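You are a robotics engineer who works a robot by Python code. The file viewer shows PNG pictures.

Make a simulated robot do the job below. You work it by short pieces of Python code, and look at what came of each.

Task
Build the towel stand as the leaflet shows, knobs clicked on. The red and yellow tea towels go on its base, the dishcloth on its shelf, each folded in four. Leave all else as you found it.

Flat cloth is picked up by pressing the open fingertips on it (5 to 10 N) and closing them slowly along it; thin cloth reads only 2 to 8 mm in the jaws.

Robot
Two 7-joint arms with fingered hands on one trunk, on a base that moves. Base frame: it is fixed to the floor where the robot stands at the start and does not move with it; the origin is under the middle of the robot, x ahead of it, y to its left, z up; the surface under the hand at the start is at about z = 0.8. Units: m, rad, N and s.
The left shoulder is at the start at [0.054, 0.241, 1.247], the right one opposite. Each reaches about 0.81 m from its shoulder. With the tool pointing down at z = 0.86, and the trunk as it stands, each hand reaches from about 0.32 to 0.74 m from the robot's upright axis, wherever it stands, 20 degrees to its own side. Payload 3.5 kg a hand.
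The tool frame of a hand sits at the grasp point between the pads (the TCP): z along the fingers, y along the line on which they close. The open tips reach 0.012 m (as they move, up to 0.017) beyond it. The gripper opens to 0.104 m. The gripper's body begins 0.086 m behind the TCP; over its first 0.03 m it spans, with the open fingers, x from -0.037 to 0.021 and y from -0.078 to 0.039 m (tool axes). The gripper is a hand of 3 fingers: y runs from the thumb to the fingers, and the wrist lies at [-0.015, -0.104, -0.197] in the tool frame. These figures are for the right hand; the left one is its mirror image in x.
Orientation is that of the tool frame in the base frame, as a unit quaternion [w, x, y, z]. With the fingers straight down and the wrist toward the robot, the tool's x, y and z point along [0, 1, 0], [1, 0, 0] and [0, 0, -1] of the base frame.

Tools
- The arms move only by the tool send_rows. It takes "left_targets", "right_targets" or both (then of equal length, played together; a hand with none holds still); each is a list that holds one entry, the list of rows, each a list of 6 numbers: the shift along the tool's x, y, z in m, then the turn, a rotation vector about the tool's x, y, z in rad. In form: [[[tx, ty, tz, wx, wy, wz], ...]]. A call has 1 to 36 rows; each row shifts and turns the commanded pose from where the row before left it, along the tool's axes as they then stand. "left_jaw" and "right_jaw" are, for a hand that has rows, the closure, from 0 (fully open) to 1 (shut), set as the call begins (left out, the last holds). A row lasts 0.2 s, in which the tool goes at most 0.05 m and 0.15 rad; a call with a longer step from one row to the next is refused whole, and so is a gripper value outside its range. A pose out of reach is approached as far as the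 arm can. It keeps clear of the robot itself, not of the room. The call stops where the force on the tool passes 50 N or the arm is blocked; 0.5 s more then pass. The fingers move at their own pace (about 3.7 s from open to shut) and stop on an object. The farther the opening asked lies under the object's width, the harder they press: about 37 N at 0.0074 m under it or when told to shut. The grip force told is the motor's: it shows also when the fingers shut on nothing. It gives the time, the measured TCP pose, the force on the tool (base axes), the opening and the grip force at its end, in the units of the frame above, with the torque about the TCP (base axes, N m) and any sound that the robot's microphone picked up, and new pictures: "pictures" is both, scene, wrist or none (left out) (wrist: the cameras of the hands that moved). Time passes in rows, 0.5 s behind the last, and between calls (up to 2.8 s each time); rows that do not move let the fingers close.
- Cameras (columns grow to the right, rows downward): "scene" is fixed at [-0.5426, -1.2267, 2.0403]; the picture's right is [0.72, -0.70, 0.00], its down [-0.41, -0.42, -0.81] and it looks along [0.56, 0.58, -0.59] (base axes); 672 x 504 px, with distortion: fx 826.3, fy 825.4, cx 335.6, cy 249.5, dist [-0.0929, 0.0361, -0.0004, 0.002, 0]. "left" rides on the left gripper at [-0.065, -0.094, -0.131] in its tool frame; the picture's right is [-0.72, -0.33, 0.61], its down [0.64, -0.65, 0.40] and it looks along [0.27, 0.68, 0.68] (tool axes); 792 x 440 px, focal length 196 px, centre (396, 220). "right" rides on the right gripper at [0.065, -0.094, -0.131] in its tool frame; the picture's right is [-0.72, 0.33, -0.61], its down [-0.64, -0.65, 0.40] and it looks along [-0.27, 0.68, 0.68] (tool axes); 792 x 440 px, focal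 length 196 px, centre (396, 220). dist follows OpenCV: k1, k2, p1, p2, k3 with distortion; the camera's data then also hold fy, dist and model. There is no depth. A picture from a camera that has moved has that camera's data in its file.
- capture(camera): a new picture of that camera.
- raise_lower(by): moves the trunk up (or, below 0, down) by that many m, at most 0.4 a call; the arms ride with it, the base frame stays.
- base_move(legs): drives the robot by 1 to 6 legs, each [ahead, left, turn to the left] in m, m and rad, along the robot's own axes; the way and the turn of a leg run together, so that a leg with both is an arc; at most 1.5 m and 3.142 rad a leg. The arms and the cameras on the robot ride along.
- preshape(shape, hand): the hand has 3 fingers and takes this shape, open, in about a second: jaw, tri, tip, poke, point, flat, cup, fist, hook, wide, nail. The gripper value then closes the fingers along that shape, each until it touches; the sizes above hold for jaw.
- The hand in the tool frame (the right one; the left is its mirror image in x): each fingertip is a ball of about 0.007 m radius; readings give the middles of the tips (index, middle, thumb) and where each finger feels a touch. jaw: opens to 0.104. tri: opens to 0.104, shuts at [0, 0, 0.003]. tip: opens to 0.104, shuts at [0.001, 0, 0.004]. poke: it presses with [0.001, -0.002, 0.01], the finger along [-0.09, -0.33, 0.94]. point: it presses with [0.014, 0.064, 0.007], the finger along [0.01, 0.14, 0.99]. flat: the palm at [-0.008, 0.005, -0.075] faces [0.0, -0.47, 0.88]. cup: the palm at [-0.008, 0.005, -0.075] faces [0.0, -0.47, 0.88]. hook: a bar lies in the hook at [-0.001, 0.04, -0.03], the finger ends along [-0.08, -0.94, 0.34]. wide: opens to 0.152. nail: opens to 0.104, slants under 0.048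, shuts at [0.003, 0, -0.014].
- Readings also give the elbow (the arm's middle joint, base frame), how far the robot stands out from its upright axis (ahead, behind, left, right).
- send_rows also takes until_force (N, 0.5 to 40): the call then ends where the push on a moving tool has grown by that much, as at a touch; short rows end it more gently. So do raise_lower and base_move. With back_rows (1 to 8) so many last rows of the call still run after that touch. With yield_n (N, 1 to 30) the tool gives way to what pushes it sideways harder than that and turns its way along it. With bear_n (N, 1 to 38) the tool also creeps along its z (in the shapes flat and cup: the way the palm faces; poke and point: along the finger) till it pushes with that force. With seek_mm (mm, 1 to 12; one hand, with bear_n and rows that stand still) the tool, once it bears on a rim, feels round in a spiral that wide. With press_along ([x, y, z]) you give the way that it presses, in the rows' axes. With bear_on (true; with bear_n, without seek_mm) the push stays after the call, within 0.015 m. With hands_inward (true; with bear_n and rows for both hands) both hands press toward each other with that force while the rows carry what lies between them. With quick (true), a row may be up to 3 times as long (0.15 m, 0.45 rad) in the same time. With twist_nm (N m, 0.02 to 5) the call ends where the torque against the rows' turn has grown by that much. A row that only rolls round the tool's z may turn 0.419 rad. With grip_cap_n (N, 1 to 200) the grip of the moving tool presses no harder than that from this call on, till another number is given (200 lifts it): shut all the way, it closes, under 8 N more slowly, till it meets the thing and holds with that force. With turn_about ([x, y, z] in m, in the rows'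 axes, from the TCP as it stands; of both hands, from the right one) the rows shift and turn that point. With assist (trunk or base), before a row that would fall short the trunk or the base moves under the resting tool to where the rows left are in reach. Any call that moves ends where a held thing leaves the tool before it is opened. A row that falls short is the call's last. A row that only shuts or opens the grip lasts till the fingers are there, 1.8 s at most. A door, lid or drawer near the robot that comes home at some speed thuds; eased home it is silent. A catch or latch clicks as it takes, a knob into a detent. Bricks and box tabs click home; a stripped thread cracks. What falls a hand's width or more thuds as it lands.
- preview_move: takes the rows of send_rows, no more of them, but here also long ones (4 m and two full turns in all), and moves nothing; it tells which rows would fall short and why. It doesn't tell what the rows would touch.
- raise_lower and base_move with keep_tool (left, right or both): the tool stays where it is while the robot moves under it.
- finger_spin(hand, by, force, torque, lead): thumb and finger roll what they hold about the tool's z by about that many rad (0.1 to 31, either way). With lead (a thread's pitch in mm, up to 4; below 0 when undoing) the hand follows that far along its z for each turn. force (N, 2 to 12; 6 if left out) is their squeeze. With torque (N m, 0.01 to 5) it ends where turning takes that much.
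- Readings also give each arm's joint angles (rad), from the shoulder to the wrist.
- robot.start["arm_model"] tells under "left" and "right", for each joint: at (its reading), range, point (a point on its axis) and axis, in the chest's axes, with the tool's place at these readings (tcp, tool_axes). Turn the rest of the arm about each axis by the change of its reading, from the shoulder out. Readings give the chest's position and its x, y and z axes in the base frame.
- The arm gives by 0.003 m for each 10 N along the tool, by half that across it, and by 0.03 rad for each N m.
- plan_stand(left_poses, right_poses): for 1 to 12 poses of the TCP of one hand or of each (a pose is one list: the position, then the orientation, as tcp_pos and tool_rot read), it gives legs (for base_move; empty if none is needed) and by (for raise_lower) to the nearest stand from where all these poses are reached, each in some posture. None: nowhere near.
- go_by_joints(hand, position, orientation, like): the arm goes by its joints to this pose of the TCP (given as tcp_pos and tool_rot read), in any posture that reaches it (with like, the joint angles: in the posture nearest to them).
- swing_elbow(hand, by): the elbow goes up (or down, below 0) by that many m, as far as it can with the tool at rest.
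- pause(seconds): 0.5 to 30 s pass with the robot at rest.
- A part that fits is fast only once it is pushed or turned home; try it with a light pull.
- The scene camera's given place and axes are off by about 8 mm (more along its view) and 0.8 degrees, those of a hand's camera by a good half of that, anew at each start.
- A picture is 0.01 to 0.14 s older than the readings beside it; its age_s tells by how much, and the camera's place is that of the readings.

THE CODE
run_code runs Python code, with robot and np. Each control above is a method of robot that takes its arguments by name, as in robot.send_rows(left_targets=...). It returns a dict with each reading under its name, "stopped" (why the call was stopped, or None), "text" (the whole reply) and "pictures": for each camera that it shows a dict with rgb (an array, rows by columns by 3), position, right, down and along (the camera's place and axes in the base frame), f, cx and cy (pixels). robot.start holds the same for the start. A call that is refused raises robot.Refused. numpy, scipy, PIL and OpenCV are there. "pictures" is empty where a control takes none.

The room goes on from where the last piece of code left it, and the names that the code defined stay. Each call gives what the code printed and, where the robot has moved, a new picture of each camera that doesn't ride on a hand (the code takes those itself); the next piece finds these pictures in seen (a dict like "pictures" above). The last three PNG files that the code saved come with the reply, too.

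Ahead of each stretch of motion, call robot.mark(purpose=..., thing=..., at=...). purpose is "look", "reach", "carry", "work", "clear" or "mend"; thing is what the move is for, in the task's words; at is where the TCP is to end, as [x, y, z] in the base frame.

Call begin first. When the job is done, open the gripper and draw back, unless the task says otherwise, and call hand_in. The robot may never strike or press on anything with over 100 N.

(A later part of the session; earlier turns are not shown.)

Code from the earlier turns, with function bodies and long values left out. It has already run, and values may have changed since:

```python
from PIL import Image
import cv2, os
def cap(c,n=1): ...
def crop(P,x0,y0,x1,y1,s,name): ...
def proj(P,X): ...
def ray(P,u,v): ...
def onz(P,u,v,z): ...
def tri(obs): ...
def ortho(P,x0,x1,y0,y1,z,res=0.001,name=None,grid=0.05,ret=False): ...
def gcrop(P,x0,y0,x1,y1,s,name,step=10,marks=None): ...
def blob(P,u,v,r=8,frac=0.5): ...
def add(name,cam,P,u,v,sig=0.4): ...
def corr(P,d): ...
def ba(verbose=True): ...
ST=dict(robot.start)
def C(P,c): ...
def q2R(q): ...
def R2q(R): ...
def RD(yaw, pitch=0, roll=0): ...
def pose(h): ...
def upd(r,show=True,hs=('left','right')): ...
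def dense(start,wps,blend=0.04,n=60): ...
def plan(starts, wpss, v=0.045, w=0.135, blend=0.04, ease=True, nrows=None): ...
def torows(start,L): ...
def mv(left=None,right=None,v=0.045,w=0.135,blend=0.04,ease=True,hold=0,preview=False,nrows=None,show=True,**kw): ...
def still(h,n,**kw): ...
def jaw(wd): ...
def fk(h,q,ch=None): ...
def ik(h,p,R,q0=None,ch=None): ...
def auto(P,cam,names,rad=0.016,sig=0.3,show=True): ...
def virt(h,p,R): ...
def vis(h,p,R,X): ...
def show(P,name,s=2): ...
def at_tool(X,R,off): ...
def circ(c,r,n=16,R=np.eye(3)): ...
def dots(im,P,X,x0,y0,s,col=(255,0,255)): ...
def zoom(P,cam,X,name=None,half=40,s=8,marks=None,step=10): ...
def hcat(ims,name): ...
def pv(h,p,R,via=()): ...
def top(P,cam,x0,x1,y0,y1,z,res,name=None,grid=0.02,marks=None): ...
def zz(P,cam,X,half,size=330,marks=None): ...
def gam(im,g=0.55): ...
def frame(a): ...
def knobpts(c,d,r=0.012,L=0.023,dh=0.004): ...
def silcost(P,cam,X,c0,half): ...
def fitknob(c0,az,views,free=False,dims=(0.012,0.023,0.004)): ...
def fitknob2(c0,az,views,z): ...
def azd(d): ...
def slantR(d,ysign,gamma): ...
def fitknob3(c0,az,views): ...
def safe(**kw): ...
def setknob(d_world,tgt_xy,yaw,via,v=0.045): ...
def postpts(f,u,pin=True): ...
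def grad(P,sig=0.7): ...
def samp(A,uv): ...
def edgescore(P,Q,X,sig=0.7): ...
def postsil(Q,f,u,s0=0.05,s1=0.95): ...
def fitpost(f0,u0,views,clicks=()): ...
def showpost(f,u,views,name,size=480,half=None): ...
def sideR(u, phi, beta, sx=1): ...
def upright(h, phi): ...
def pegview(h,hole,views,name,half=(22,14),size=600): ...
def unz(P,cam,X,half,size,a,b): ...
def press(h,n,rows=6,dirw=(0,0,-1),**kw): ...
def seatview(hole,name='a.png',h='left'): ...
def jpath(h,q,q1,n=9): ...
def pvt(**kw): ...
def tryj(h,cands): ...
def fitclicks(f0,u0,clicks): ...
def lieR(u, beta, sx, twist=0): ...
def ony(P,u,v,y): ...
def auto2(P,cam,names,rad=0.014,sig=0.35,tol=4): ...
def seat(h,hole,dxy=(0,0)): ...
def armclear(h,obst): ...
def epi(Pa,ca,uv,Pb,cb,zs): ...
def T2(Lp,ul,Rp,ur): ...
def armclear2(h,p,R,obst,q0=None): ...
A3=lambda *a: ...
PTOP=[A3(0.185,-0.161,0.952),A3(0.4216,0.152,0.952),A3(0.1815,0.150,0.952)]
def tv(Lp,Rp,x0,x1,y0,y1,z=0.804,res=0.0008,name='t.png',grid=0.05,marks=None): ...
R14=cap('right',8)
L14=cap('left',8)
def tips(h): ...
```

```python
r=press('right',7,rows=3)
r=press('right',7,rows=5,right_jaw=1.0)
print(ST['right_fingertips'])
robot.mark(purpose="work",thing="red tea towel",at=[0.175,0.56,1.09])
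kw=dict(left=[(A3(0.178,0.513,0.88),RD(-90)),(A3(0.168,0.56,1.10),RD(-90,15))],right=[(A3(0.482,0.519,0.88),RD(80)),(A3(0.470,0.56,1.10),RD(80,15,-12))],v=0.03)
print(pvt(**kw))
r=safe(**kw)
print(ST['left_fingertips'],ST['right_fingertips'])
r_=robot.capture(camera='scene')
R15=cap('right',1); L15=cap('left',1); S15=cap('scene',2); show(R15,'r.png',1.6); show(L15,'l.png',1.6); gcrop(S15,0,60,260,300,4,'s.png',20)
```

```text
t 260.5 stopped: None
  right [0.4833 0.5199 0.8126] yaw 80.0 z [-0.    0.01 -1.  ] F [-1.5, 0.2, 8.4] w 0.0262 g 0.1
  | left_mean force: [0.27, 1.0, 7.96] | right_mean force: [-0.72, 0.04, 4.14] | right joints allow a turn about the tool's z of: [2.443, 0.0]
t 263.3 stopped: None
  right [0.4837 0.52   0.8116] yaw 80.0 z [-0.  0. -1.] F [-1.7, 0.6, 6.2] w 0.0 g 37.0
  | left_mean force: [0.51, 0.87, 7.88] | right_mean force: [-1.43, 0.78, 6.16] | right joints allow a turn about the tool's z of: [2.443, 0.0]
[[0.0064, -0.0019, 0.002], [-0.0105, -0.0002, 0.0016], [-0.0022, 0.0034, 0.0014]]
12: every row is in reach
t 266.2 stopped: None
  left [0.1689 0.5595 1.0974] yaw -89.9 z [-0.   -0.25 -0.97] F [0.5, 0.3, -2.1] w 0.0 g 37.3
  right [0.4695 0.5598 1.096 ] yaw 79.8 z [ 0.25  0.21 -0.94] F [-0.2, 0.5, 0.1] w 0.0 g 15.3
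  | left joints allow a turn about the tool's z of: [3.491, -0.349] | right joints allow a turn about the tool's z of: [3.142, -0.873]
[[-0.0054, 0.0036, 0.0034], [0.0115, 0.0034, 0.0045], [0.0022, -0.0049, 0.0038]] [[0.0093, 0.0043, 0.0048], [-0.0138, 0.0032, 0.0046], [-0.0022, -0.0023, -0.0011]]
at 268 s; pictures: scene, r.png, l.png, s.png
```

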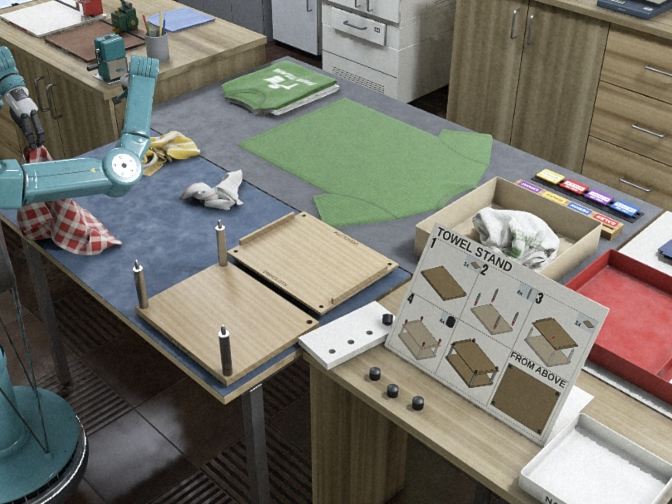

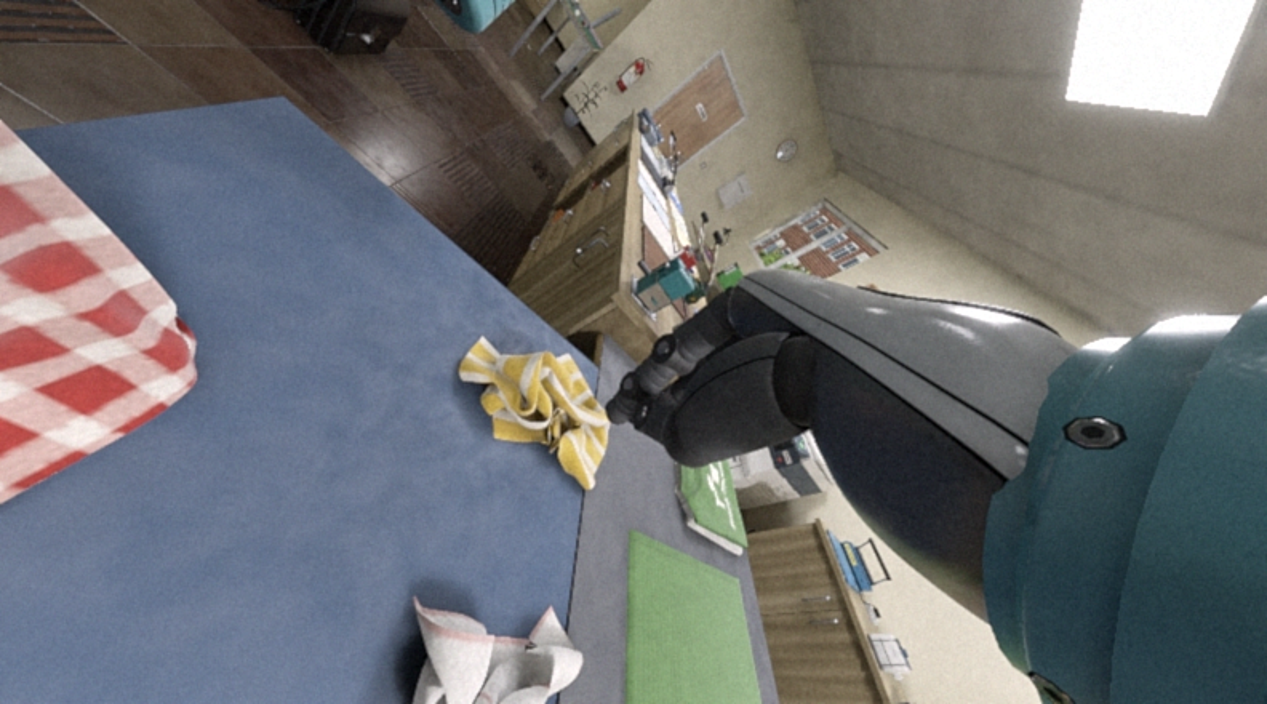

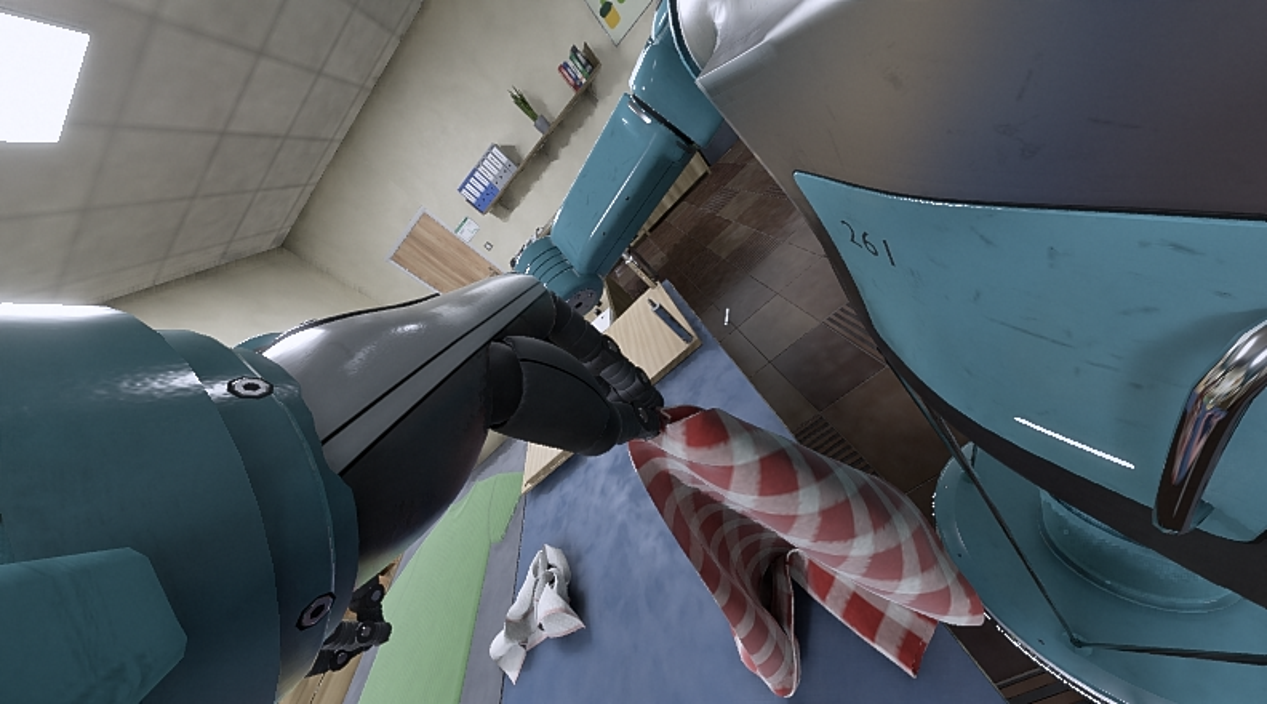

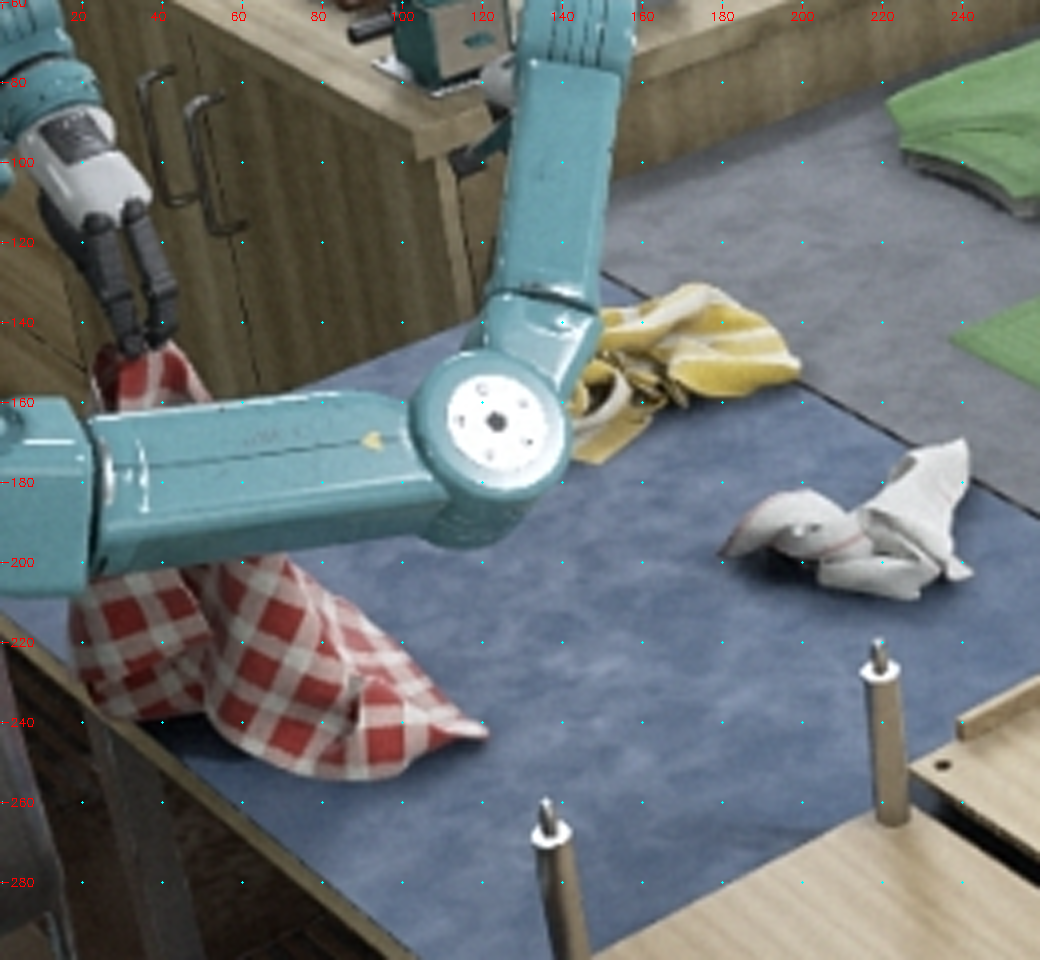

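```python
L15=cap('left',8); S15=cap('scene',12); R15=cap('right',8)
gcrop(L15,380,235,640,440,5,'l.png',10); gcrop(S15,5,185,135,265,10,'s.png',5)
gcrop(R15,0,60,200,340,4,'r.png',10)
```

```text
at 268 s; pictures: l.png, s.png, r.png
```

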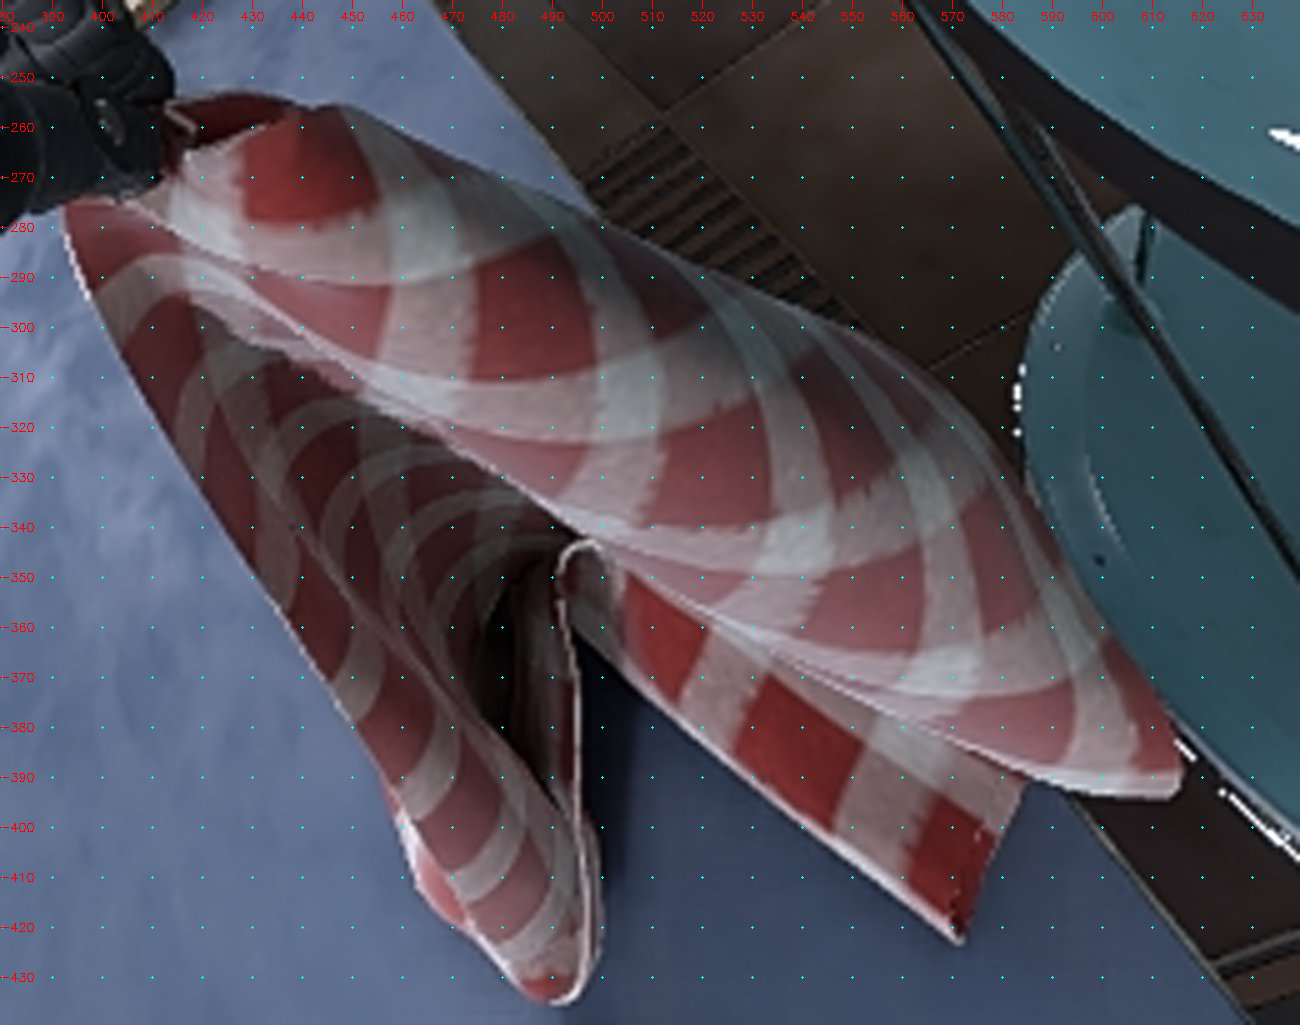

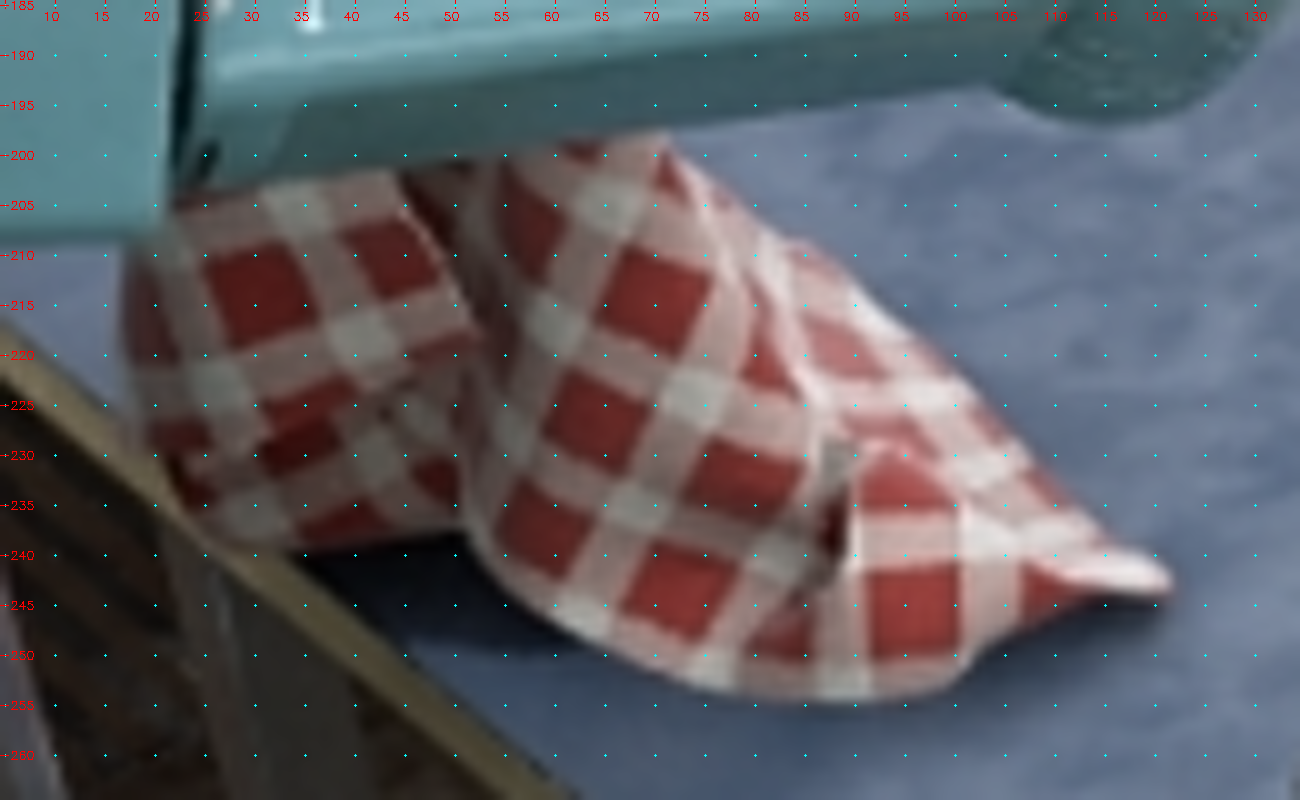

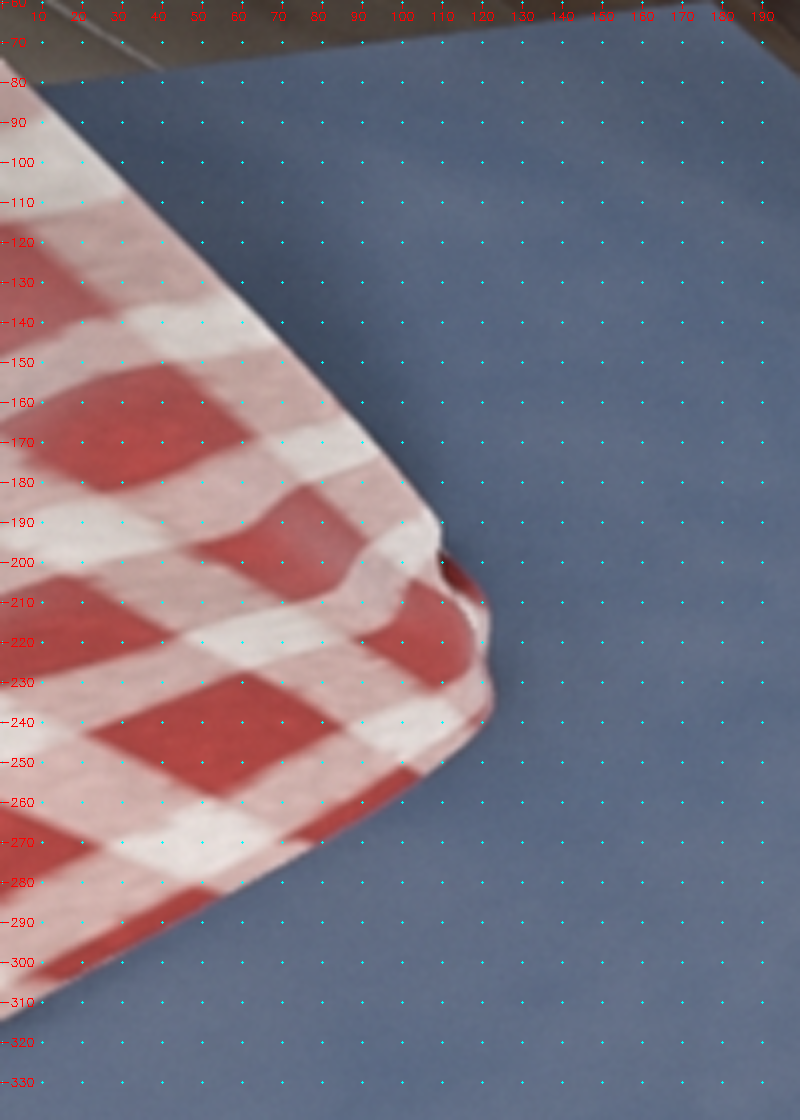

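```python
a=top(R15,'right',0.10,0.40,0.34,0.72,0.805,0.0004,None,0.02); b=top(S15,'scene',0.10,0.40,0.34,0.72,0.805,0.0004,None,0.02)
Image.fromarray(a).save('r.png'); Image.fromarray(b).save('s.png')
top(L15,'left',0.10,0.40,0.34,0.72,0.805,0.0004,'l.png',0.02)
print(C(R15,'right')['position'],C(L15,'left')['position'])
```

```text
[0.36066352 0.45941364 1.17718594] [0.10426887 0.68286317 1.20145525]
at 268 s; pictures: r.png, s.png, l.png
```

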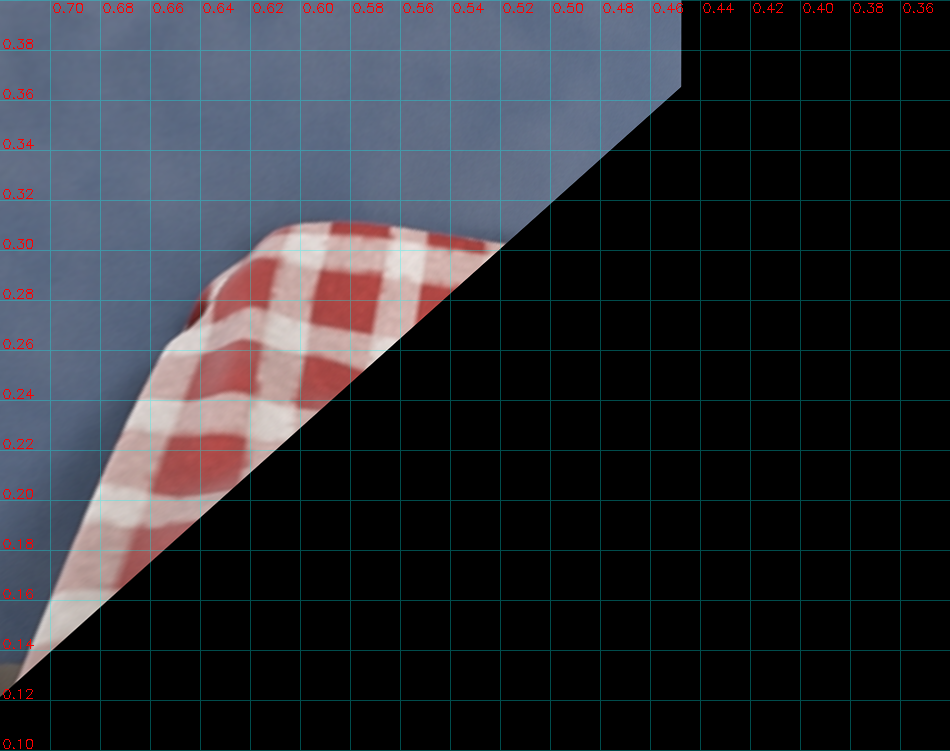

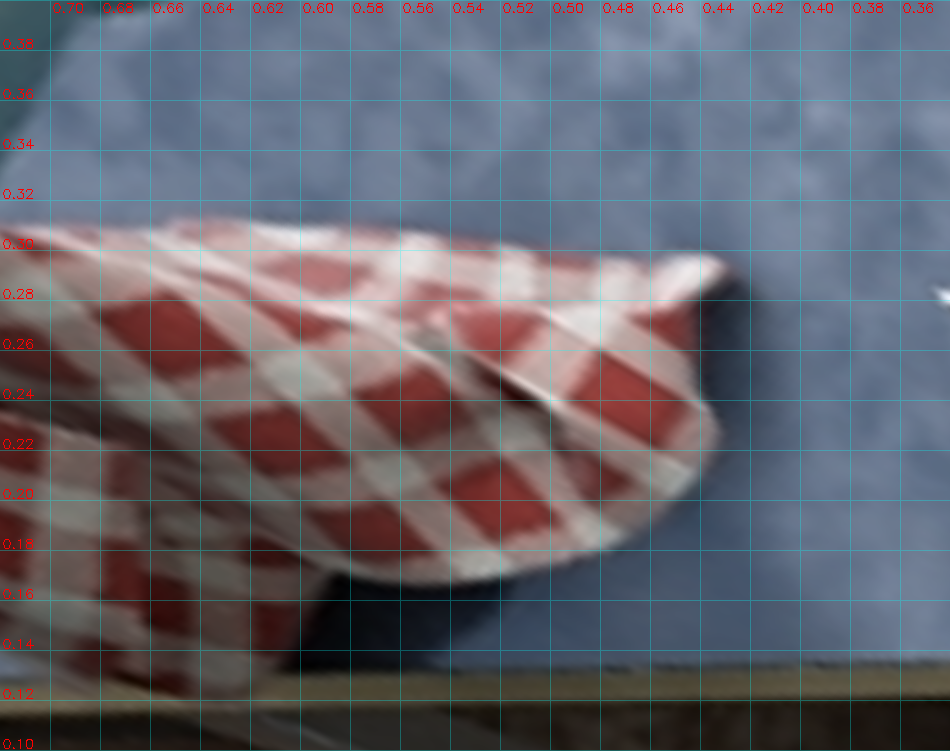

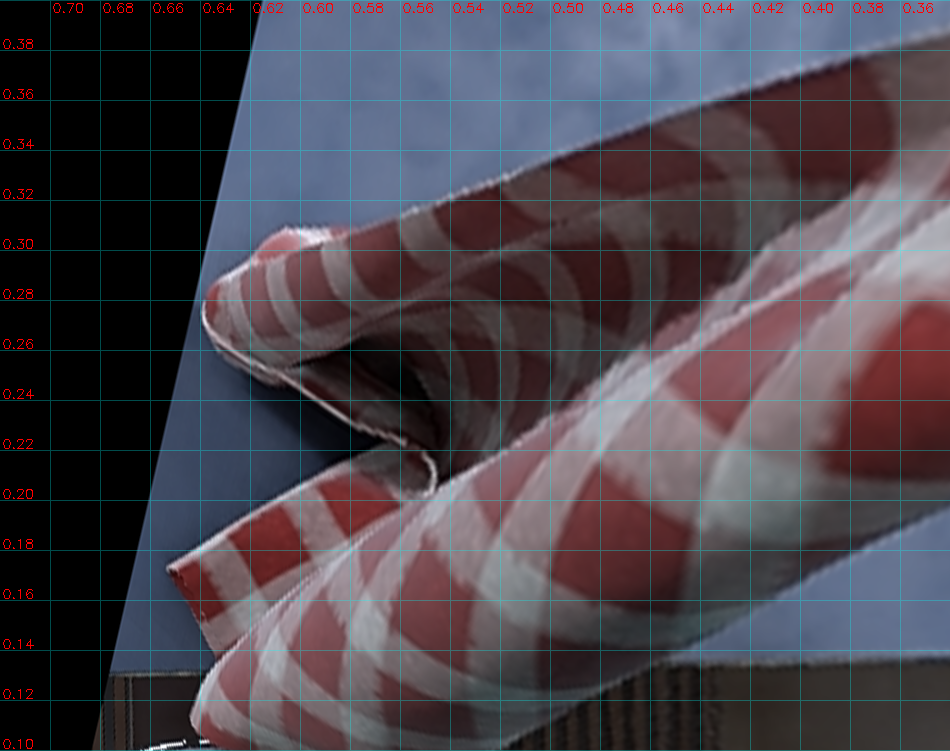

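```python
robot.mark(purpose="mend",thing="red tea towel",at=[0.30,0.39,0.89])
kw=dict(right=[(A3(0.38,0.44,0.98),RD(80,5,-5)),(A3(0.31,0.385,0.89),RD(80,0,0))])
print(armclear2('right',*kw['right'][-1],PTOP))
r=safe(**kw,right_jaw=jaw(0.04),grip_cap_n=22)
R16=cap('right',8); S16=cap('scene',8); L16=cap('left',4); show(R16,'r.png',1.6); gcrop(S16,5,185,145,275,9,'s.png',5); gcrop(L16,380,235,640,440,4,'l.png',10)
```

```text
(array([ 0.87,  0.87, -0.79,  1.92,  1.48, -1.26, -0.62]), np.float64(0.0), [np.float64(0.236), np.float64(0.173), np.float64(0.058)])
t 269.9 stopped: None
  right [0.3098 0.3841 0.89  ] yaw 80.2 z [-0.  0. -1.] F [0.1, 1.0, 0.2] w 0.0418 g 0.1
  | right joints allow a turn about the tool's z of: [1.745, -2.793]
at 270 s; pictures: scene, r.png, s.png, l.png
```

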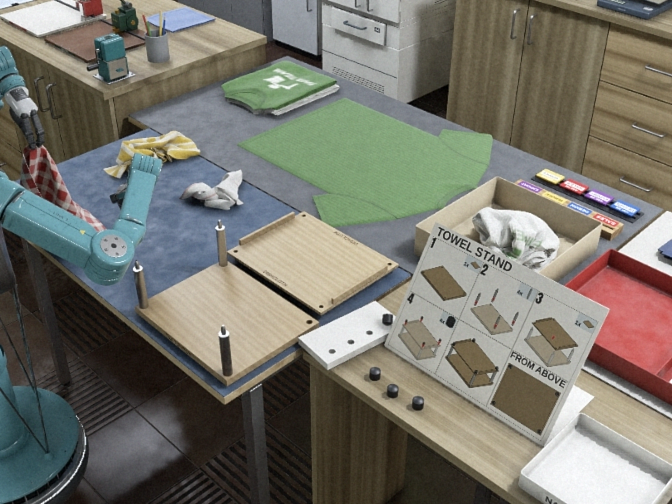

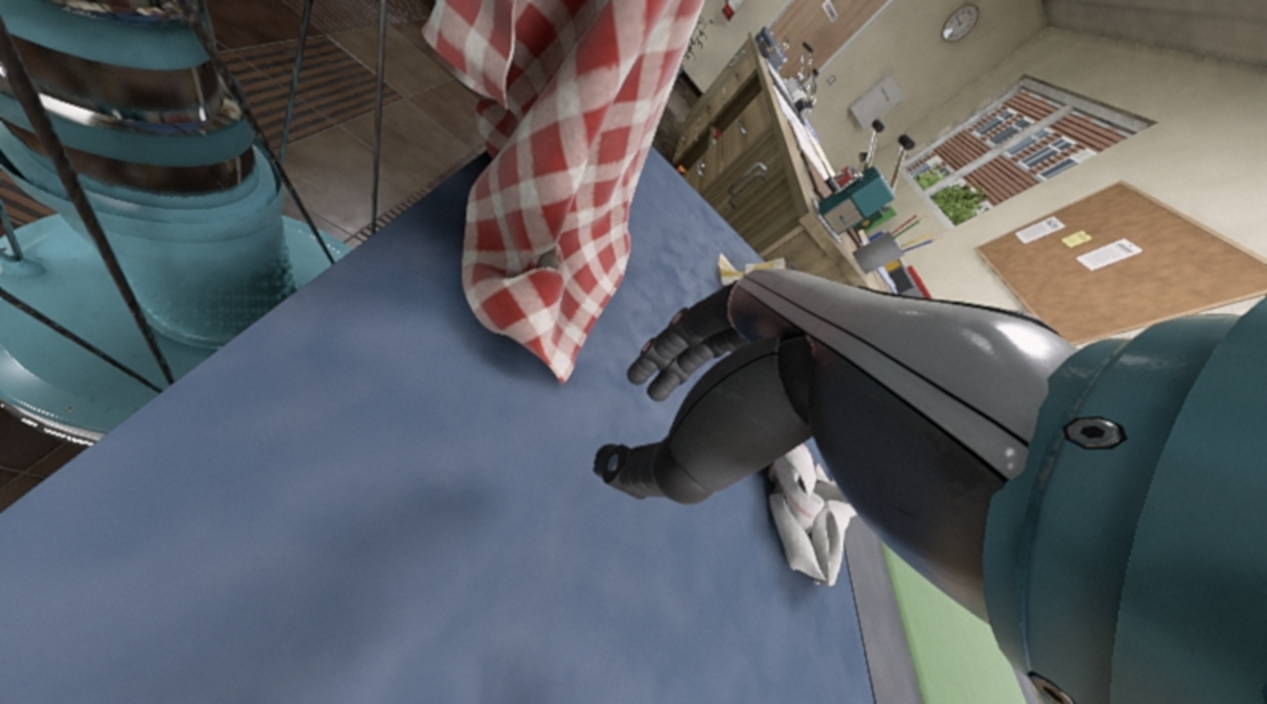

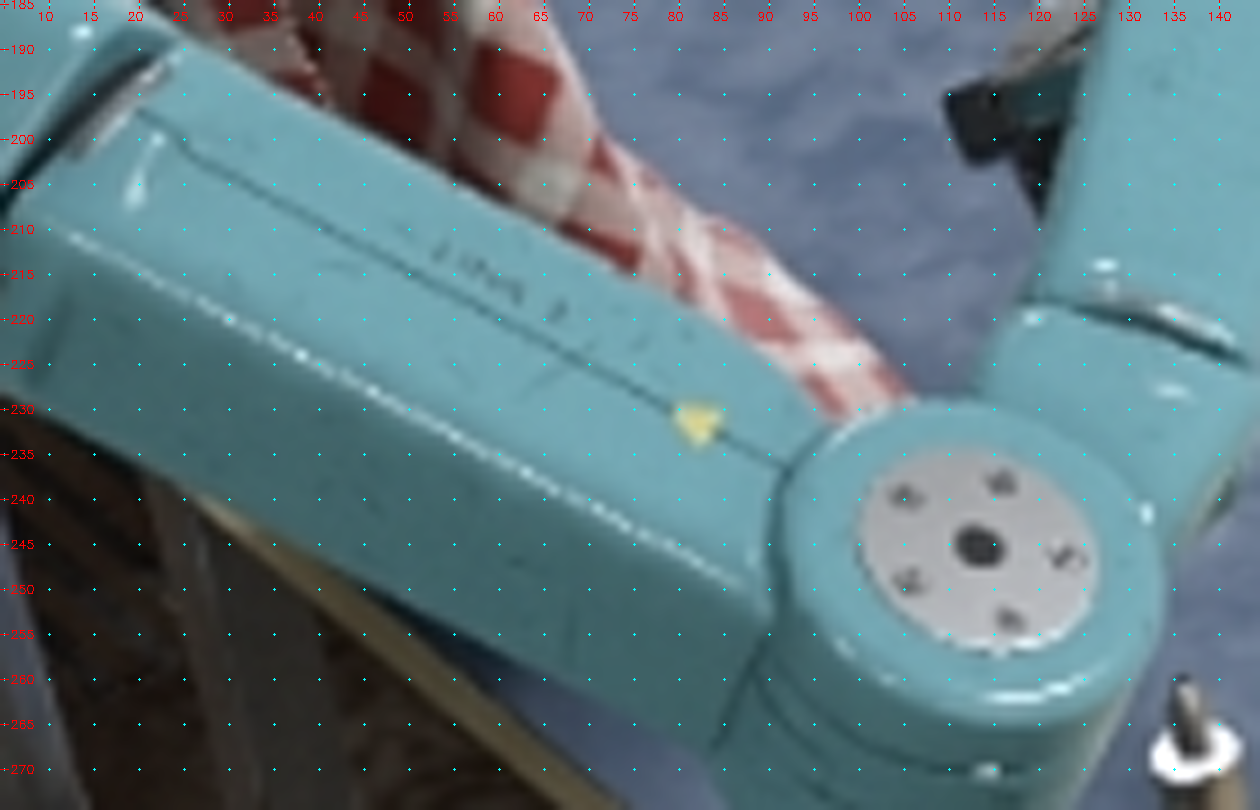

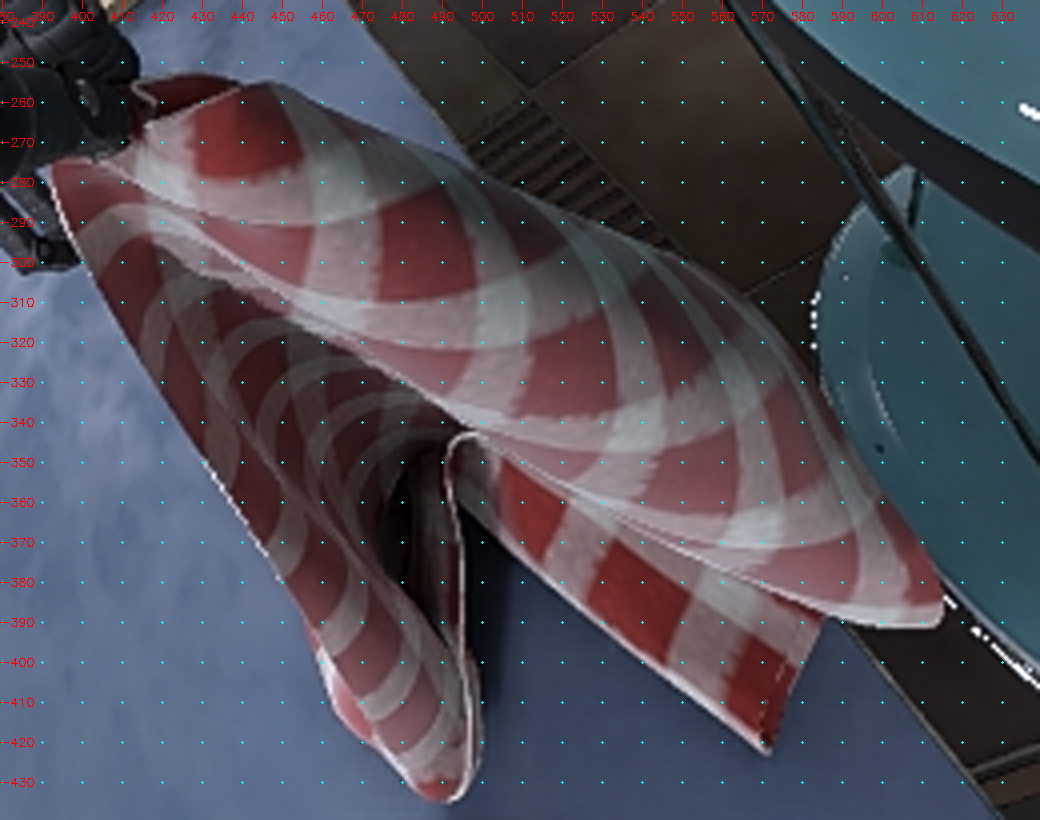

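```python
print(armclear('right',PTOP),ST['right_elbow'])
gcrop(R16,255,0,450,260,5,'r.png',10)
X,e=tri([(C(R16,'right'),351.5,239),(C(S15,'scene'),121.5,243)]); print(X,e)
print(epi(R16,'right',(351.5,239),S15,'scene',[0.80,0.81,0.82,0.83]))
```

```text
[[0.238, 0.248, 0.436, 0.449], [0.285, 0.172, 0.173, 0.231], [0.07, 0.053, 0.184, 0.152]] [0.094, 0.106, 1.029]
[0.29219598 0.42576433 0.80968254] [array([-0., -0.]), array([ 0., -0.])]
[(0.8, [0.295, 0.432], [121.8, 244.7]), (0.81, [0.292, 0.426], [121.5, 242.9]), (0.82, [0.289, 0.42], [121.2, 241.2]), (0.83, [0.286, 0.414], [120.9, 239.4])]
at 270 s; pictures: r.png
```

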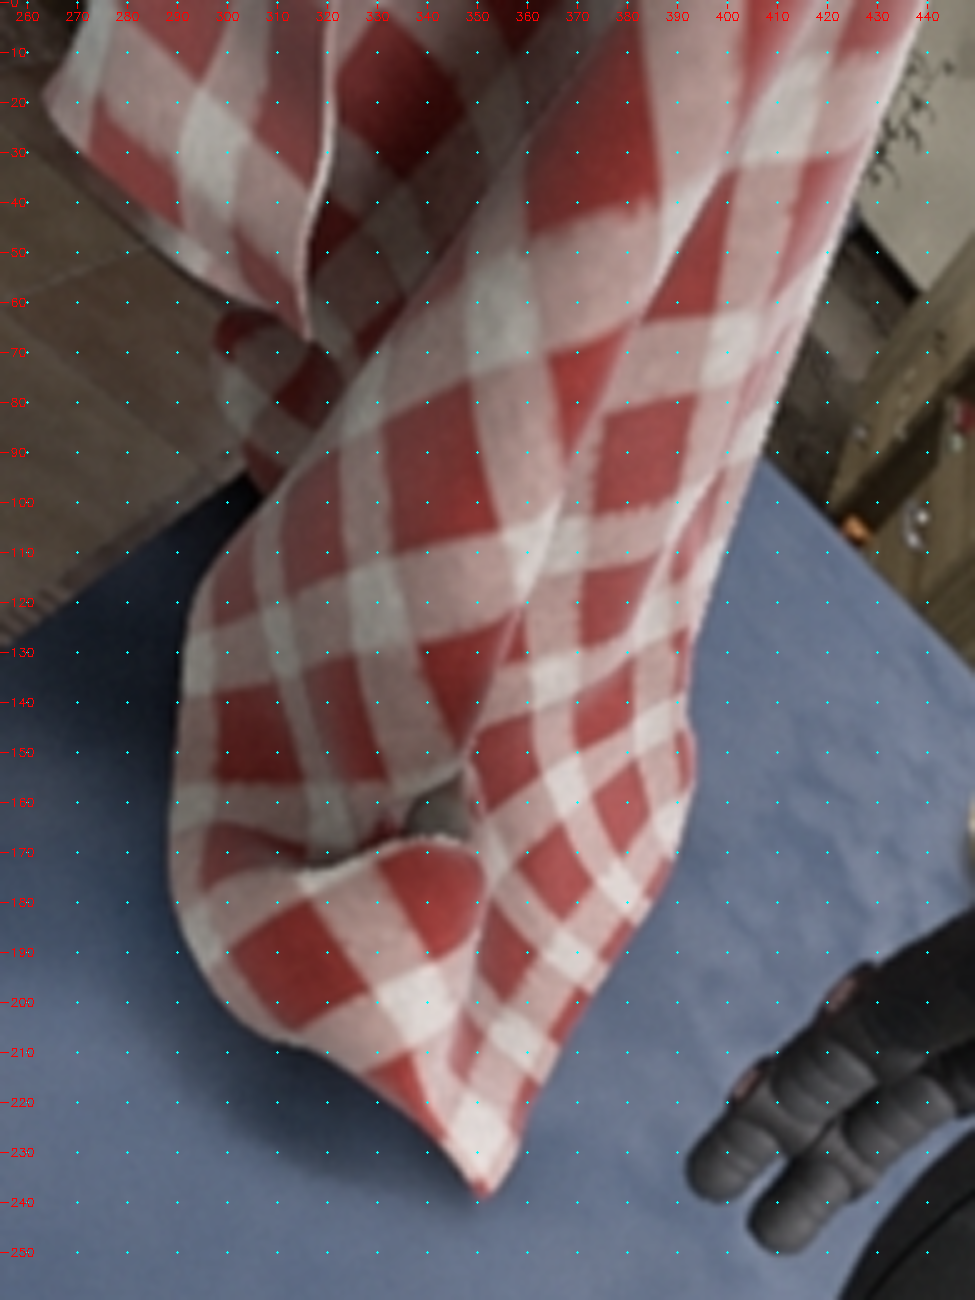

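```python
robot.mark(purpose="mend",thing="red tea towel",at=[0.22,0.62,1.24])
r=upd(robot.raise_lower(by=0.06))
kw=dict(left=[(A3(0.22,0.62,1.245),RD(-125,15,0))],right=[(A3(0.34,0.44,0.96),RD(55,0,35))],v=0.03)
print(pvt(**kw)); print(armclear2('right',*kw['right'][-1],PTOP))
r=safe(**kw)
for i in range(4): robot.capture(camera='scene')
R17=cap('right',3); S17=cap('scene',3); L17=cap('left',3); show(R17,'r.png',1.6); gcrop(S17,0,60,200,280,4,'s.png',20); show(L17,'l.png',1.6)
```

```text
t 271.2 stopped: None
  left [0.1696 0.5591 1.1555] yaw -89.9 z [-0.   -0.25 -0.97] F [0.5, 0.7, -2.3] w 0.0 g 36.8
  right [0.3104 0.3842 0.9489] yaw 80.2 z [-0.  0. -1.] F [-0.8, 0.5, -0.2] w 0.0418 g 0.0
8: every row is in reach
(array([ 0.88,  0.56, -0.67,  1.42,  1.62, -1.41, -0.25]), np.float64(0.0), [np.float64(0.306), np.float64(0.162), np.float64(0.076)])
t 274.2 stopped: None
  left [0.2189 0.6193 1.2465] yaw -125.2 z [-0.15 -0.21 -0.97] F [0.1, 0.2, -2.9] w 0.0 g 36.6
  right [0.3398 0.4397 0.9616] yaw 54.9 z [-0.47  0.33 -0.82] F [2.4, 2.0, 0.1] w 0.0418 g 0.0
  | left joints allow a turn about the tool's z of: [1.745, -4.363] | right joints allow a turn about the tool's z of: [2.967, -1.047]
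at 279 s; pictures: scene, r.png, s.png, l.png
```

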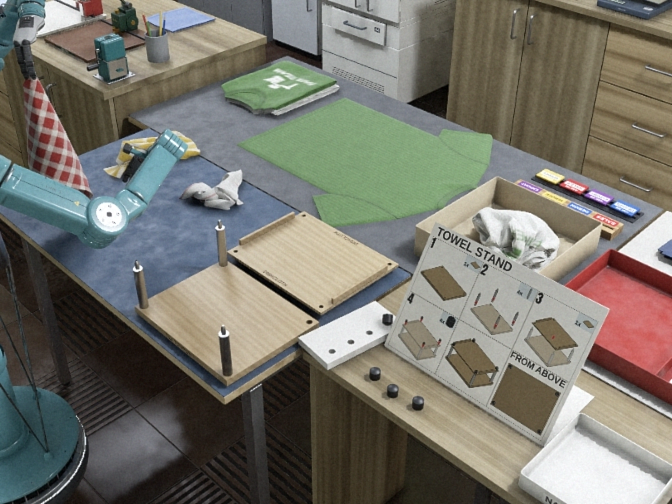

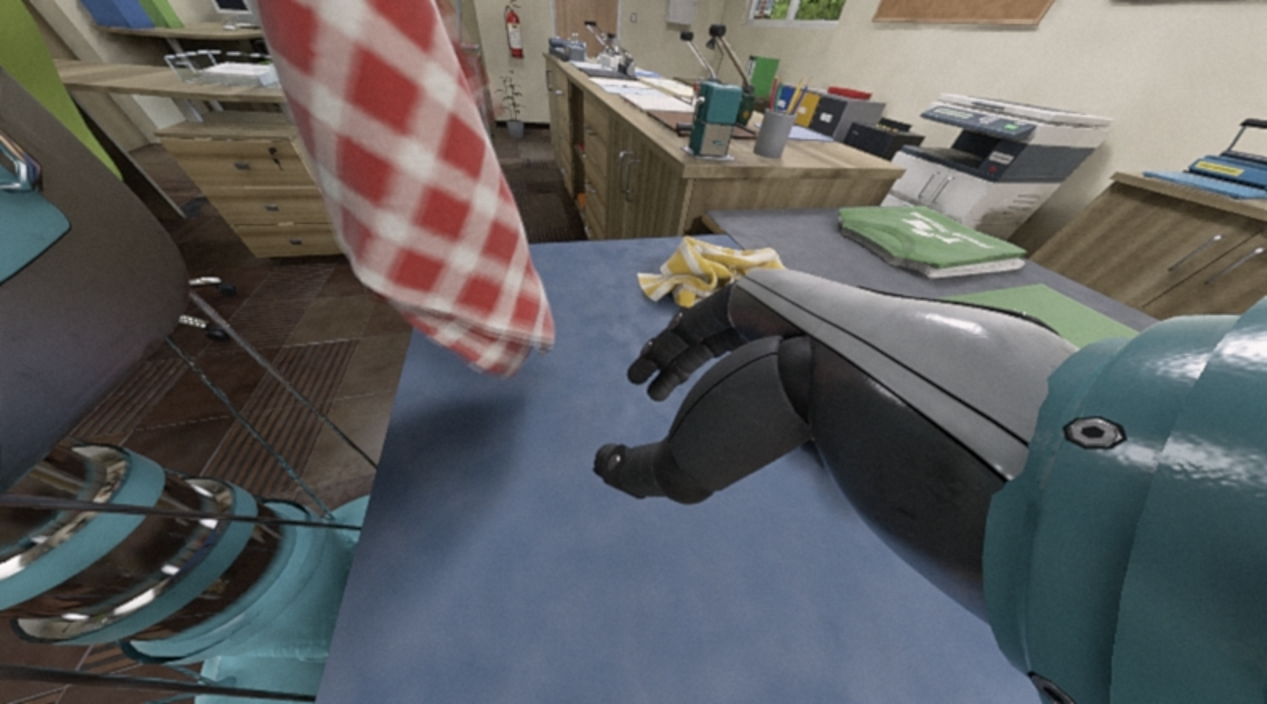

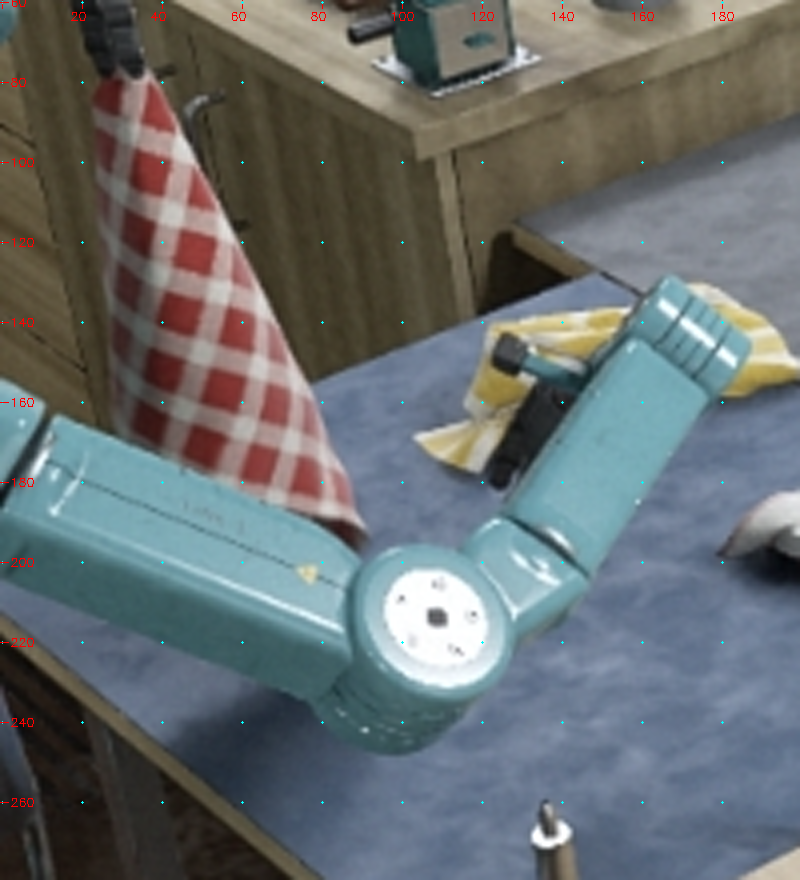

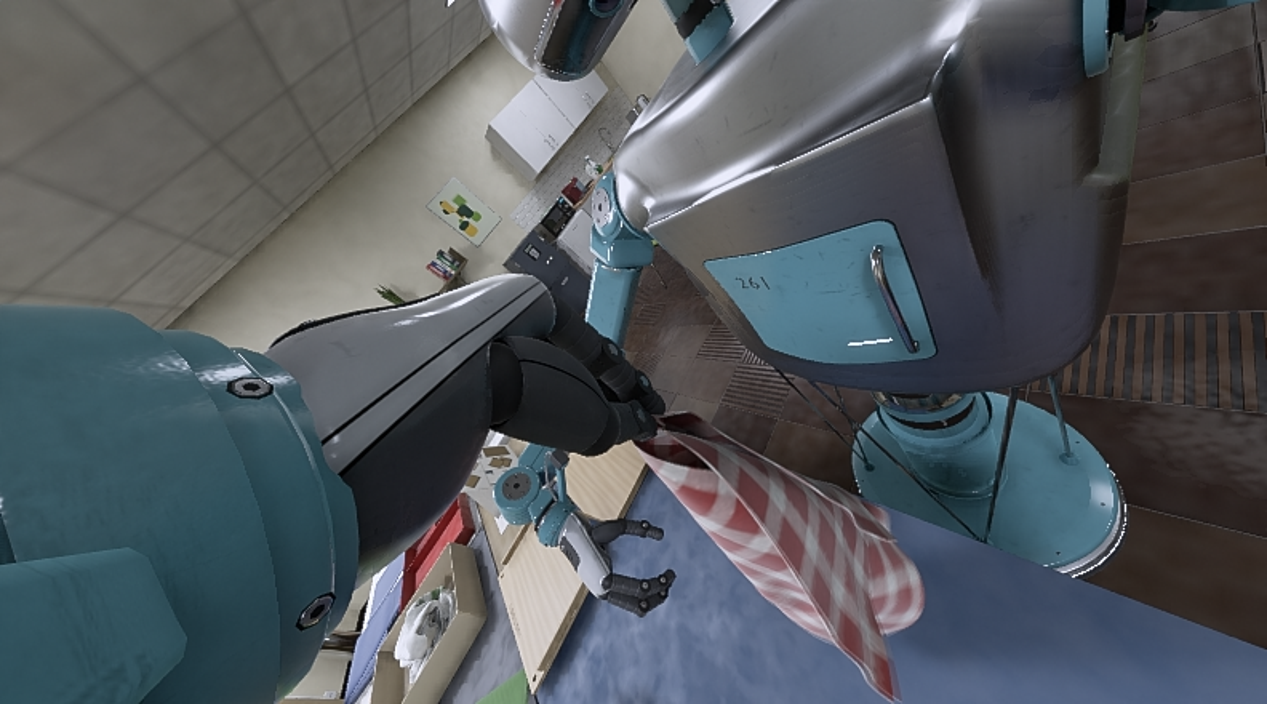

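```python
def settle(c='right',nmax=25,thr=1.0):
    prev=None
    for i in range(nmax):
        r=robot.capture(camera=c); g=cv2.GaussianBlur(r['pictures'][c]['rgb'].astype(np.float32),(0,0),2)
        if prev is not None:
            g2=g*prev.mean()/g.mean(); d=(np.abs(g2-prev).max(2)>25).sum()
            if d<20: break
        prev=g
    print('settled after',i,'t',r.get('time'),d)
settle()
R17=cap('right',6); S17=cap('scene',6); L17=cap('left',6); gcrop(R17,140,0,400,260,4,'r.png',20); gcrop(S17,0,60,140,240,6,'s.png',10); gcrop(L17,380,235,620,440,5,'l.png',10)
```

```text
settled after 1 t None 0
at 279 s; pictures: r.png, s.png, l.png
```

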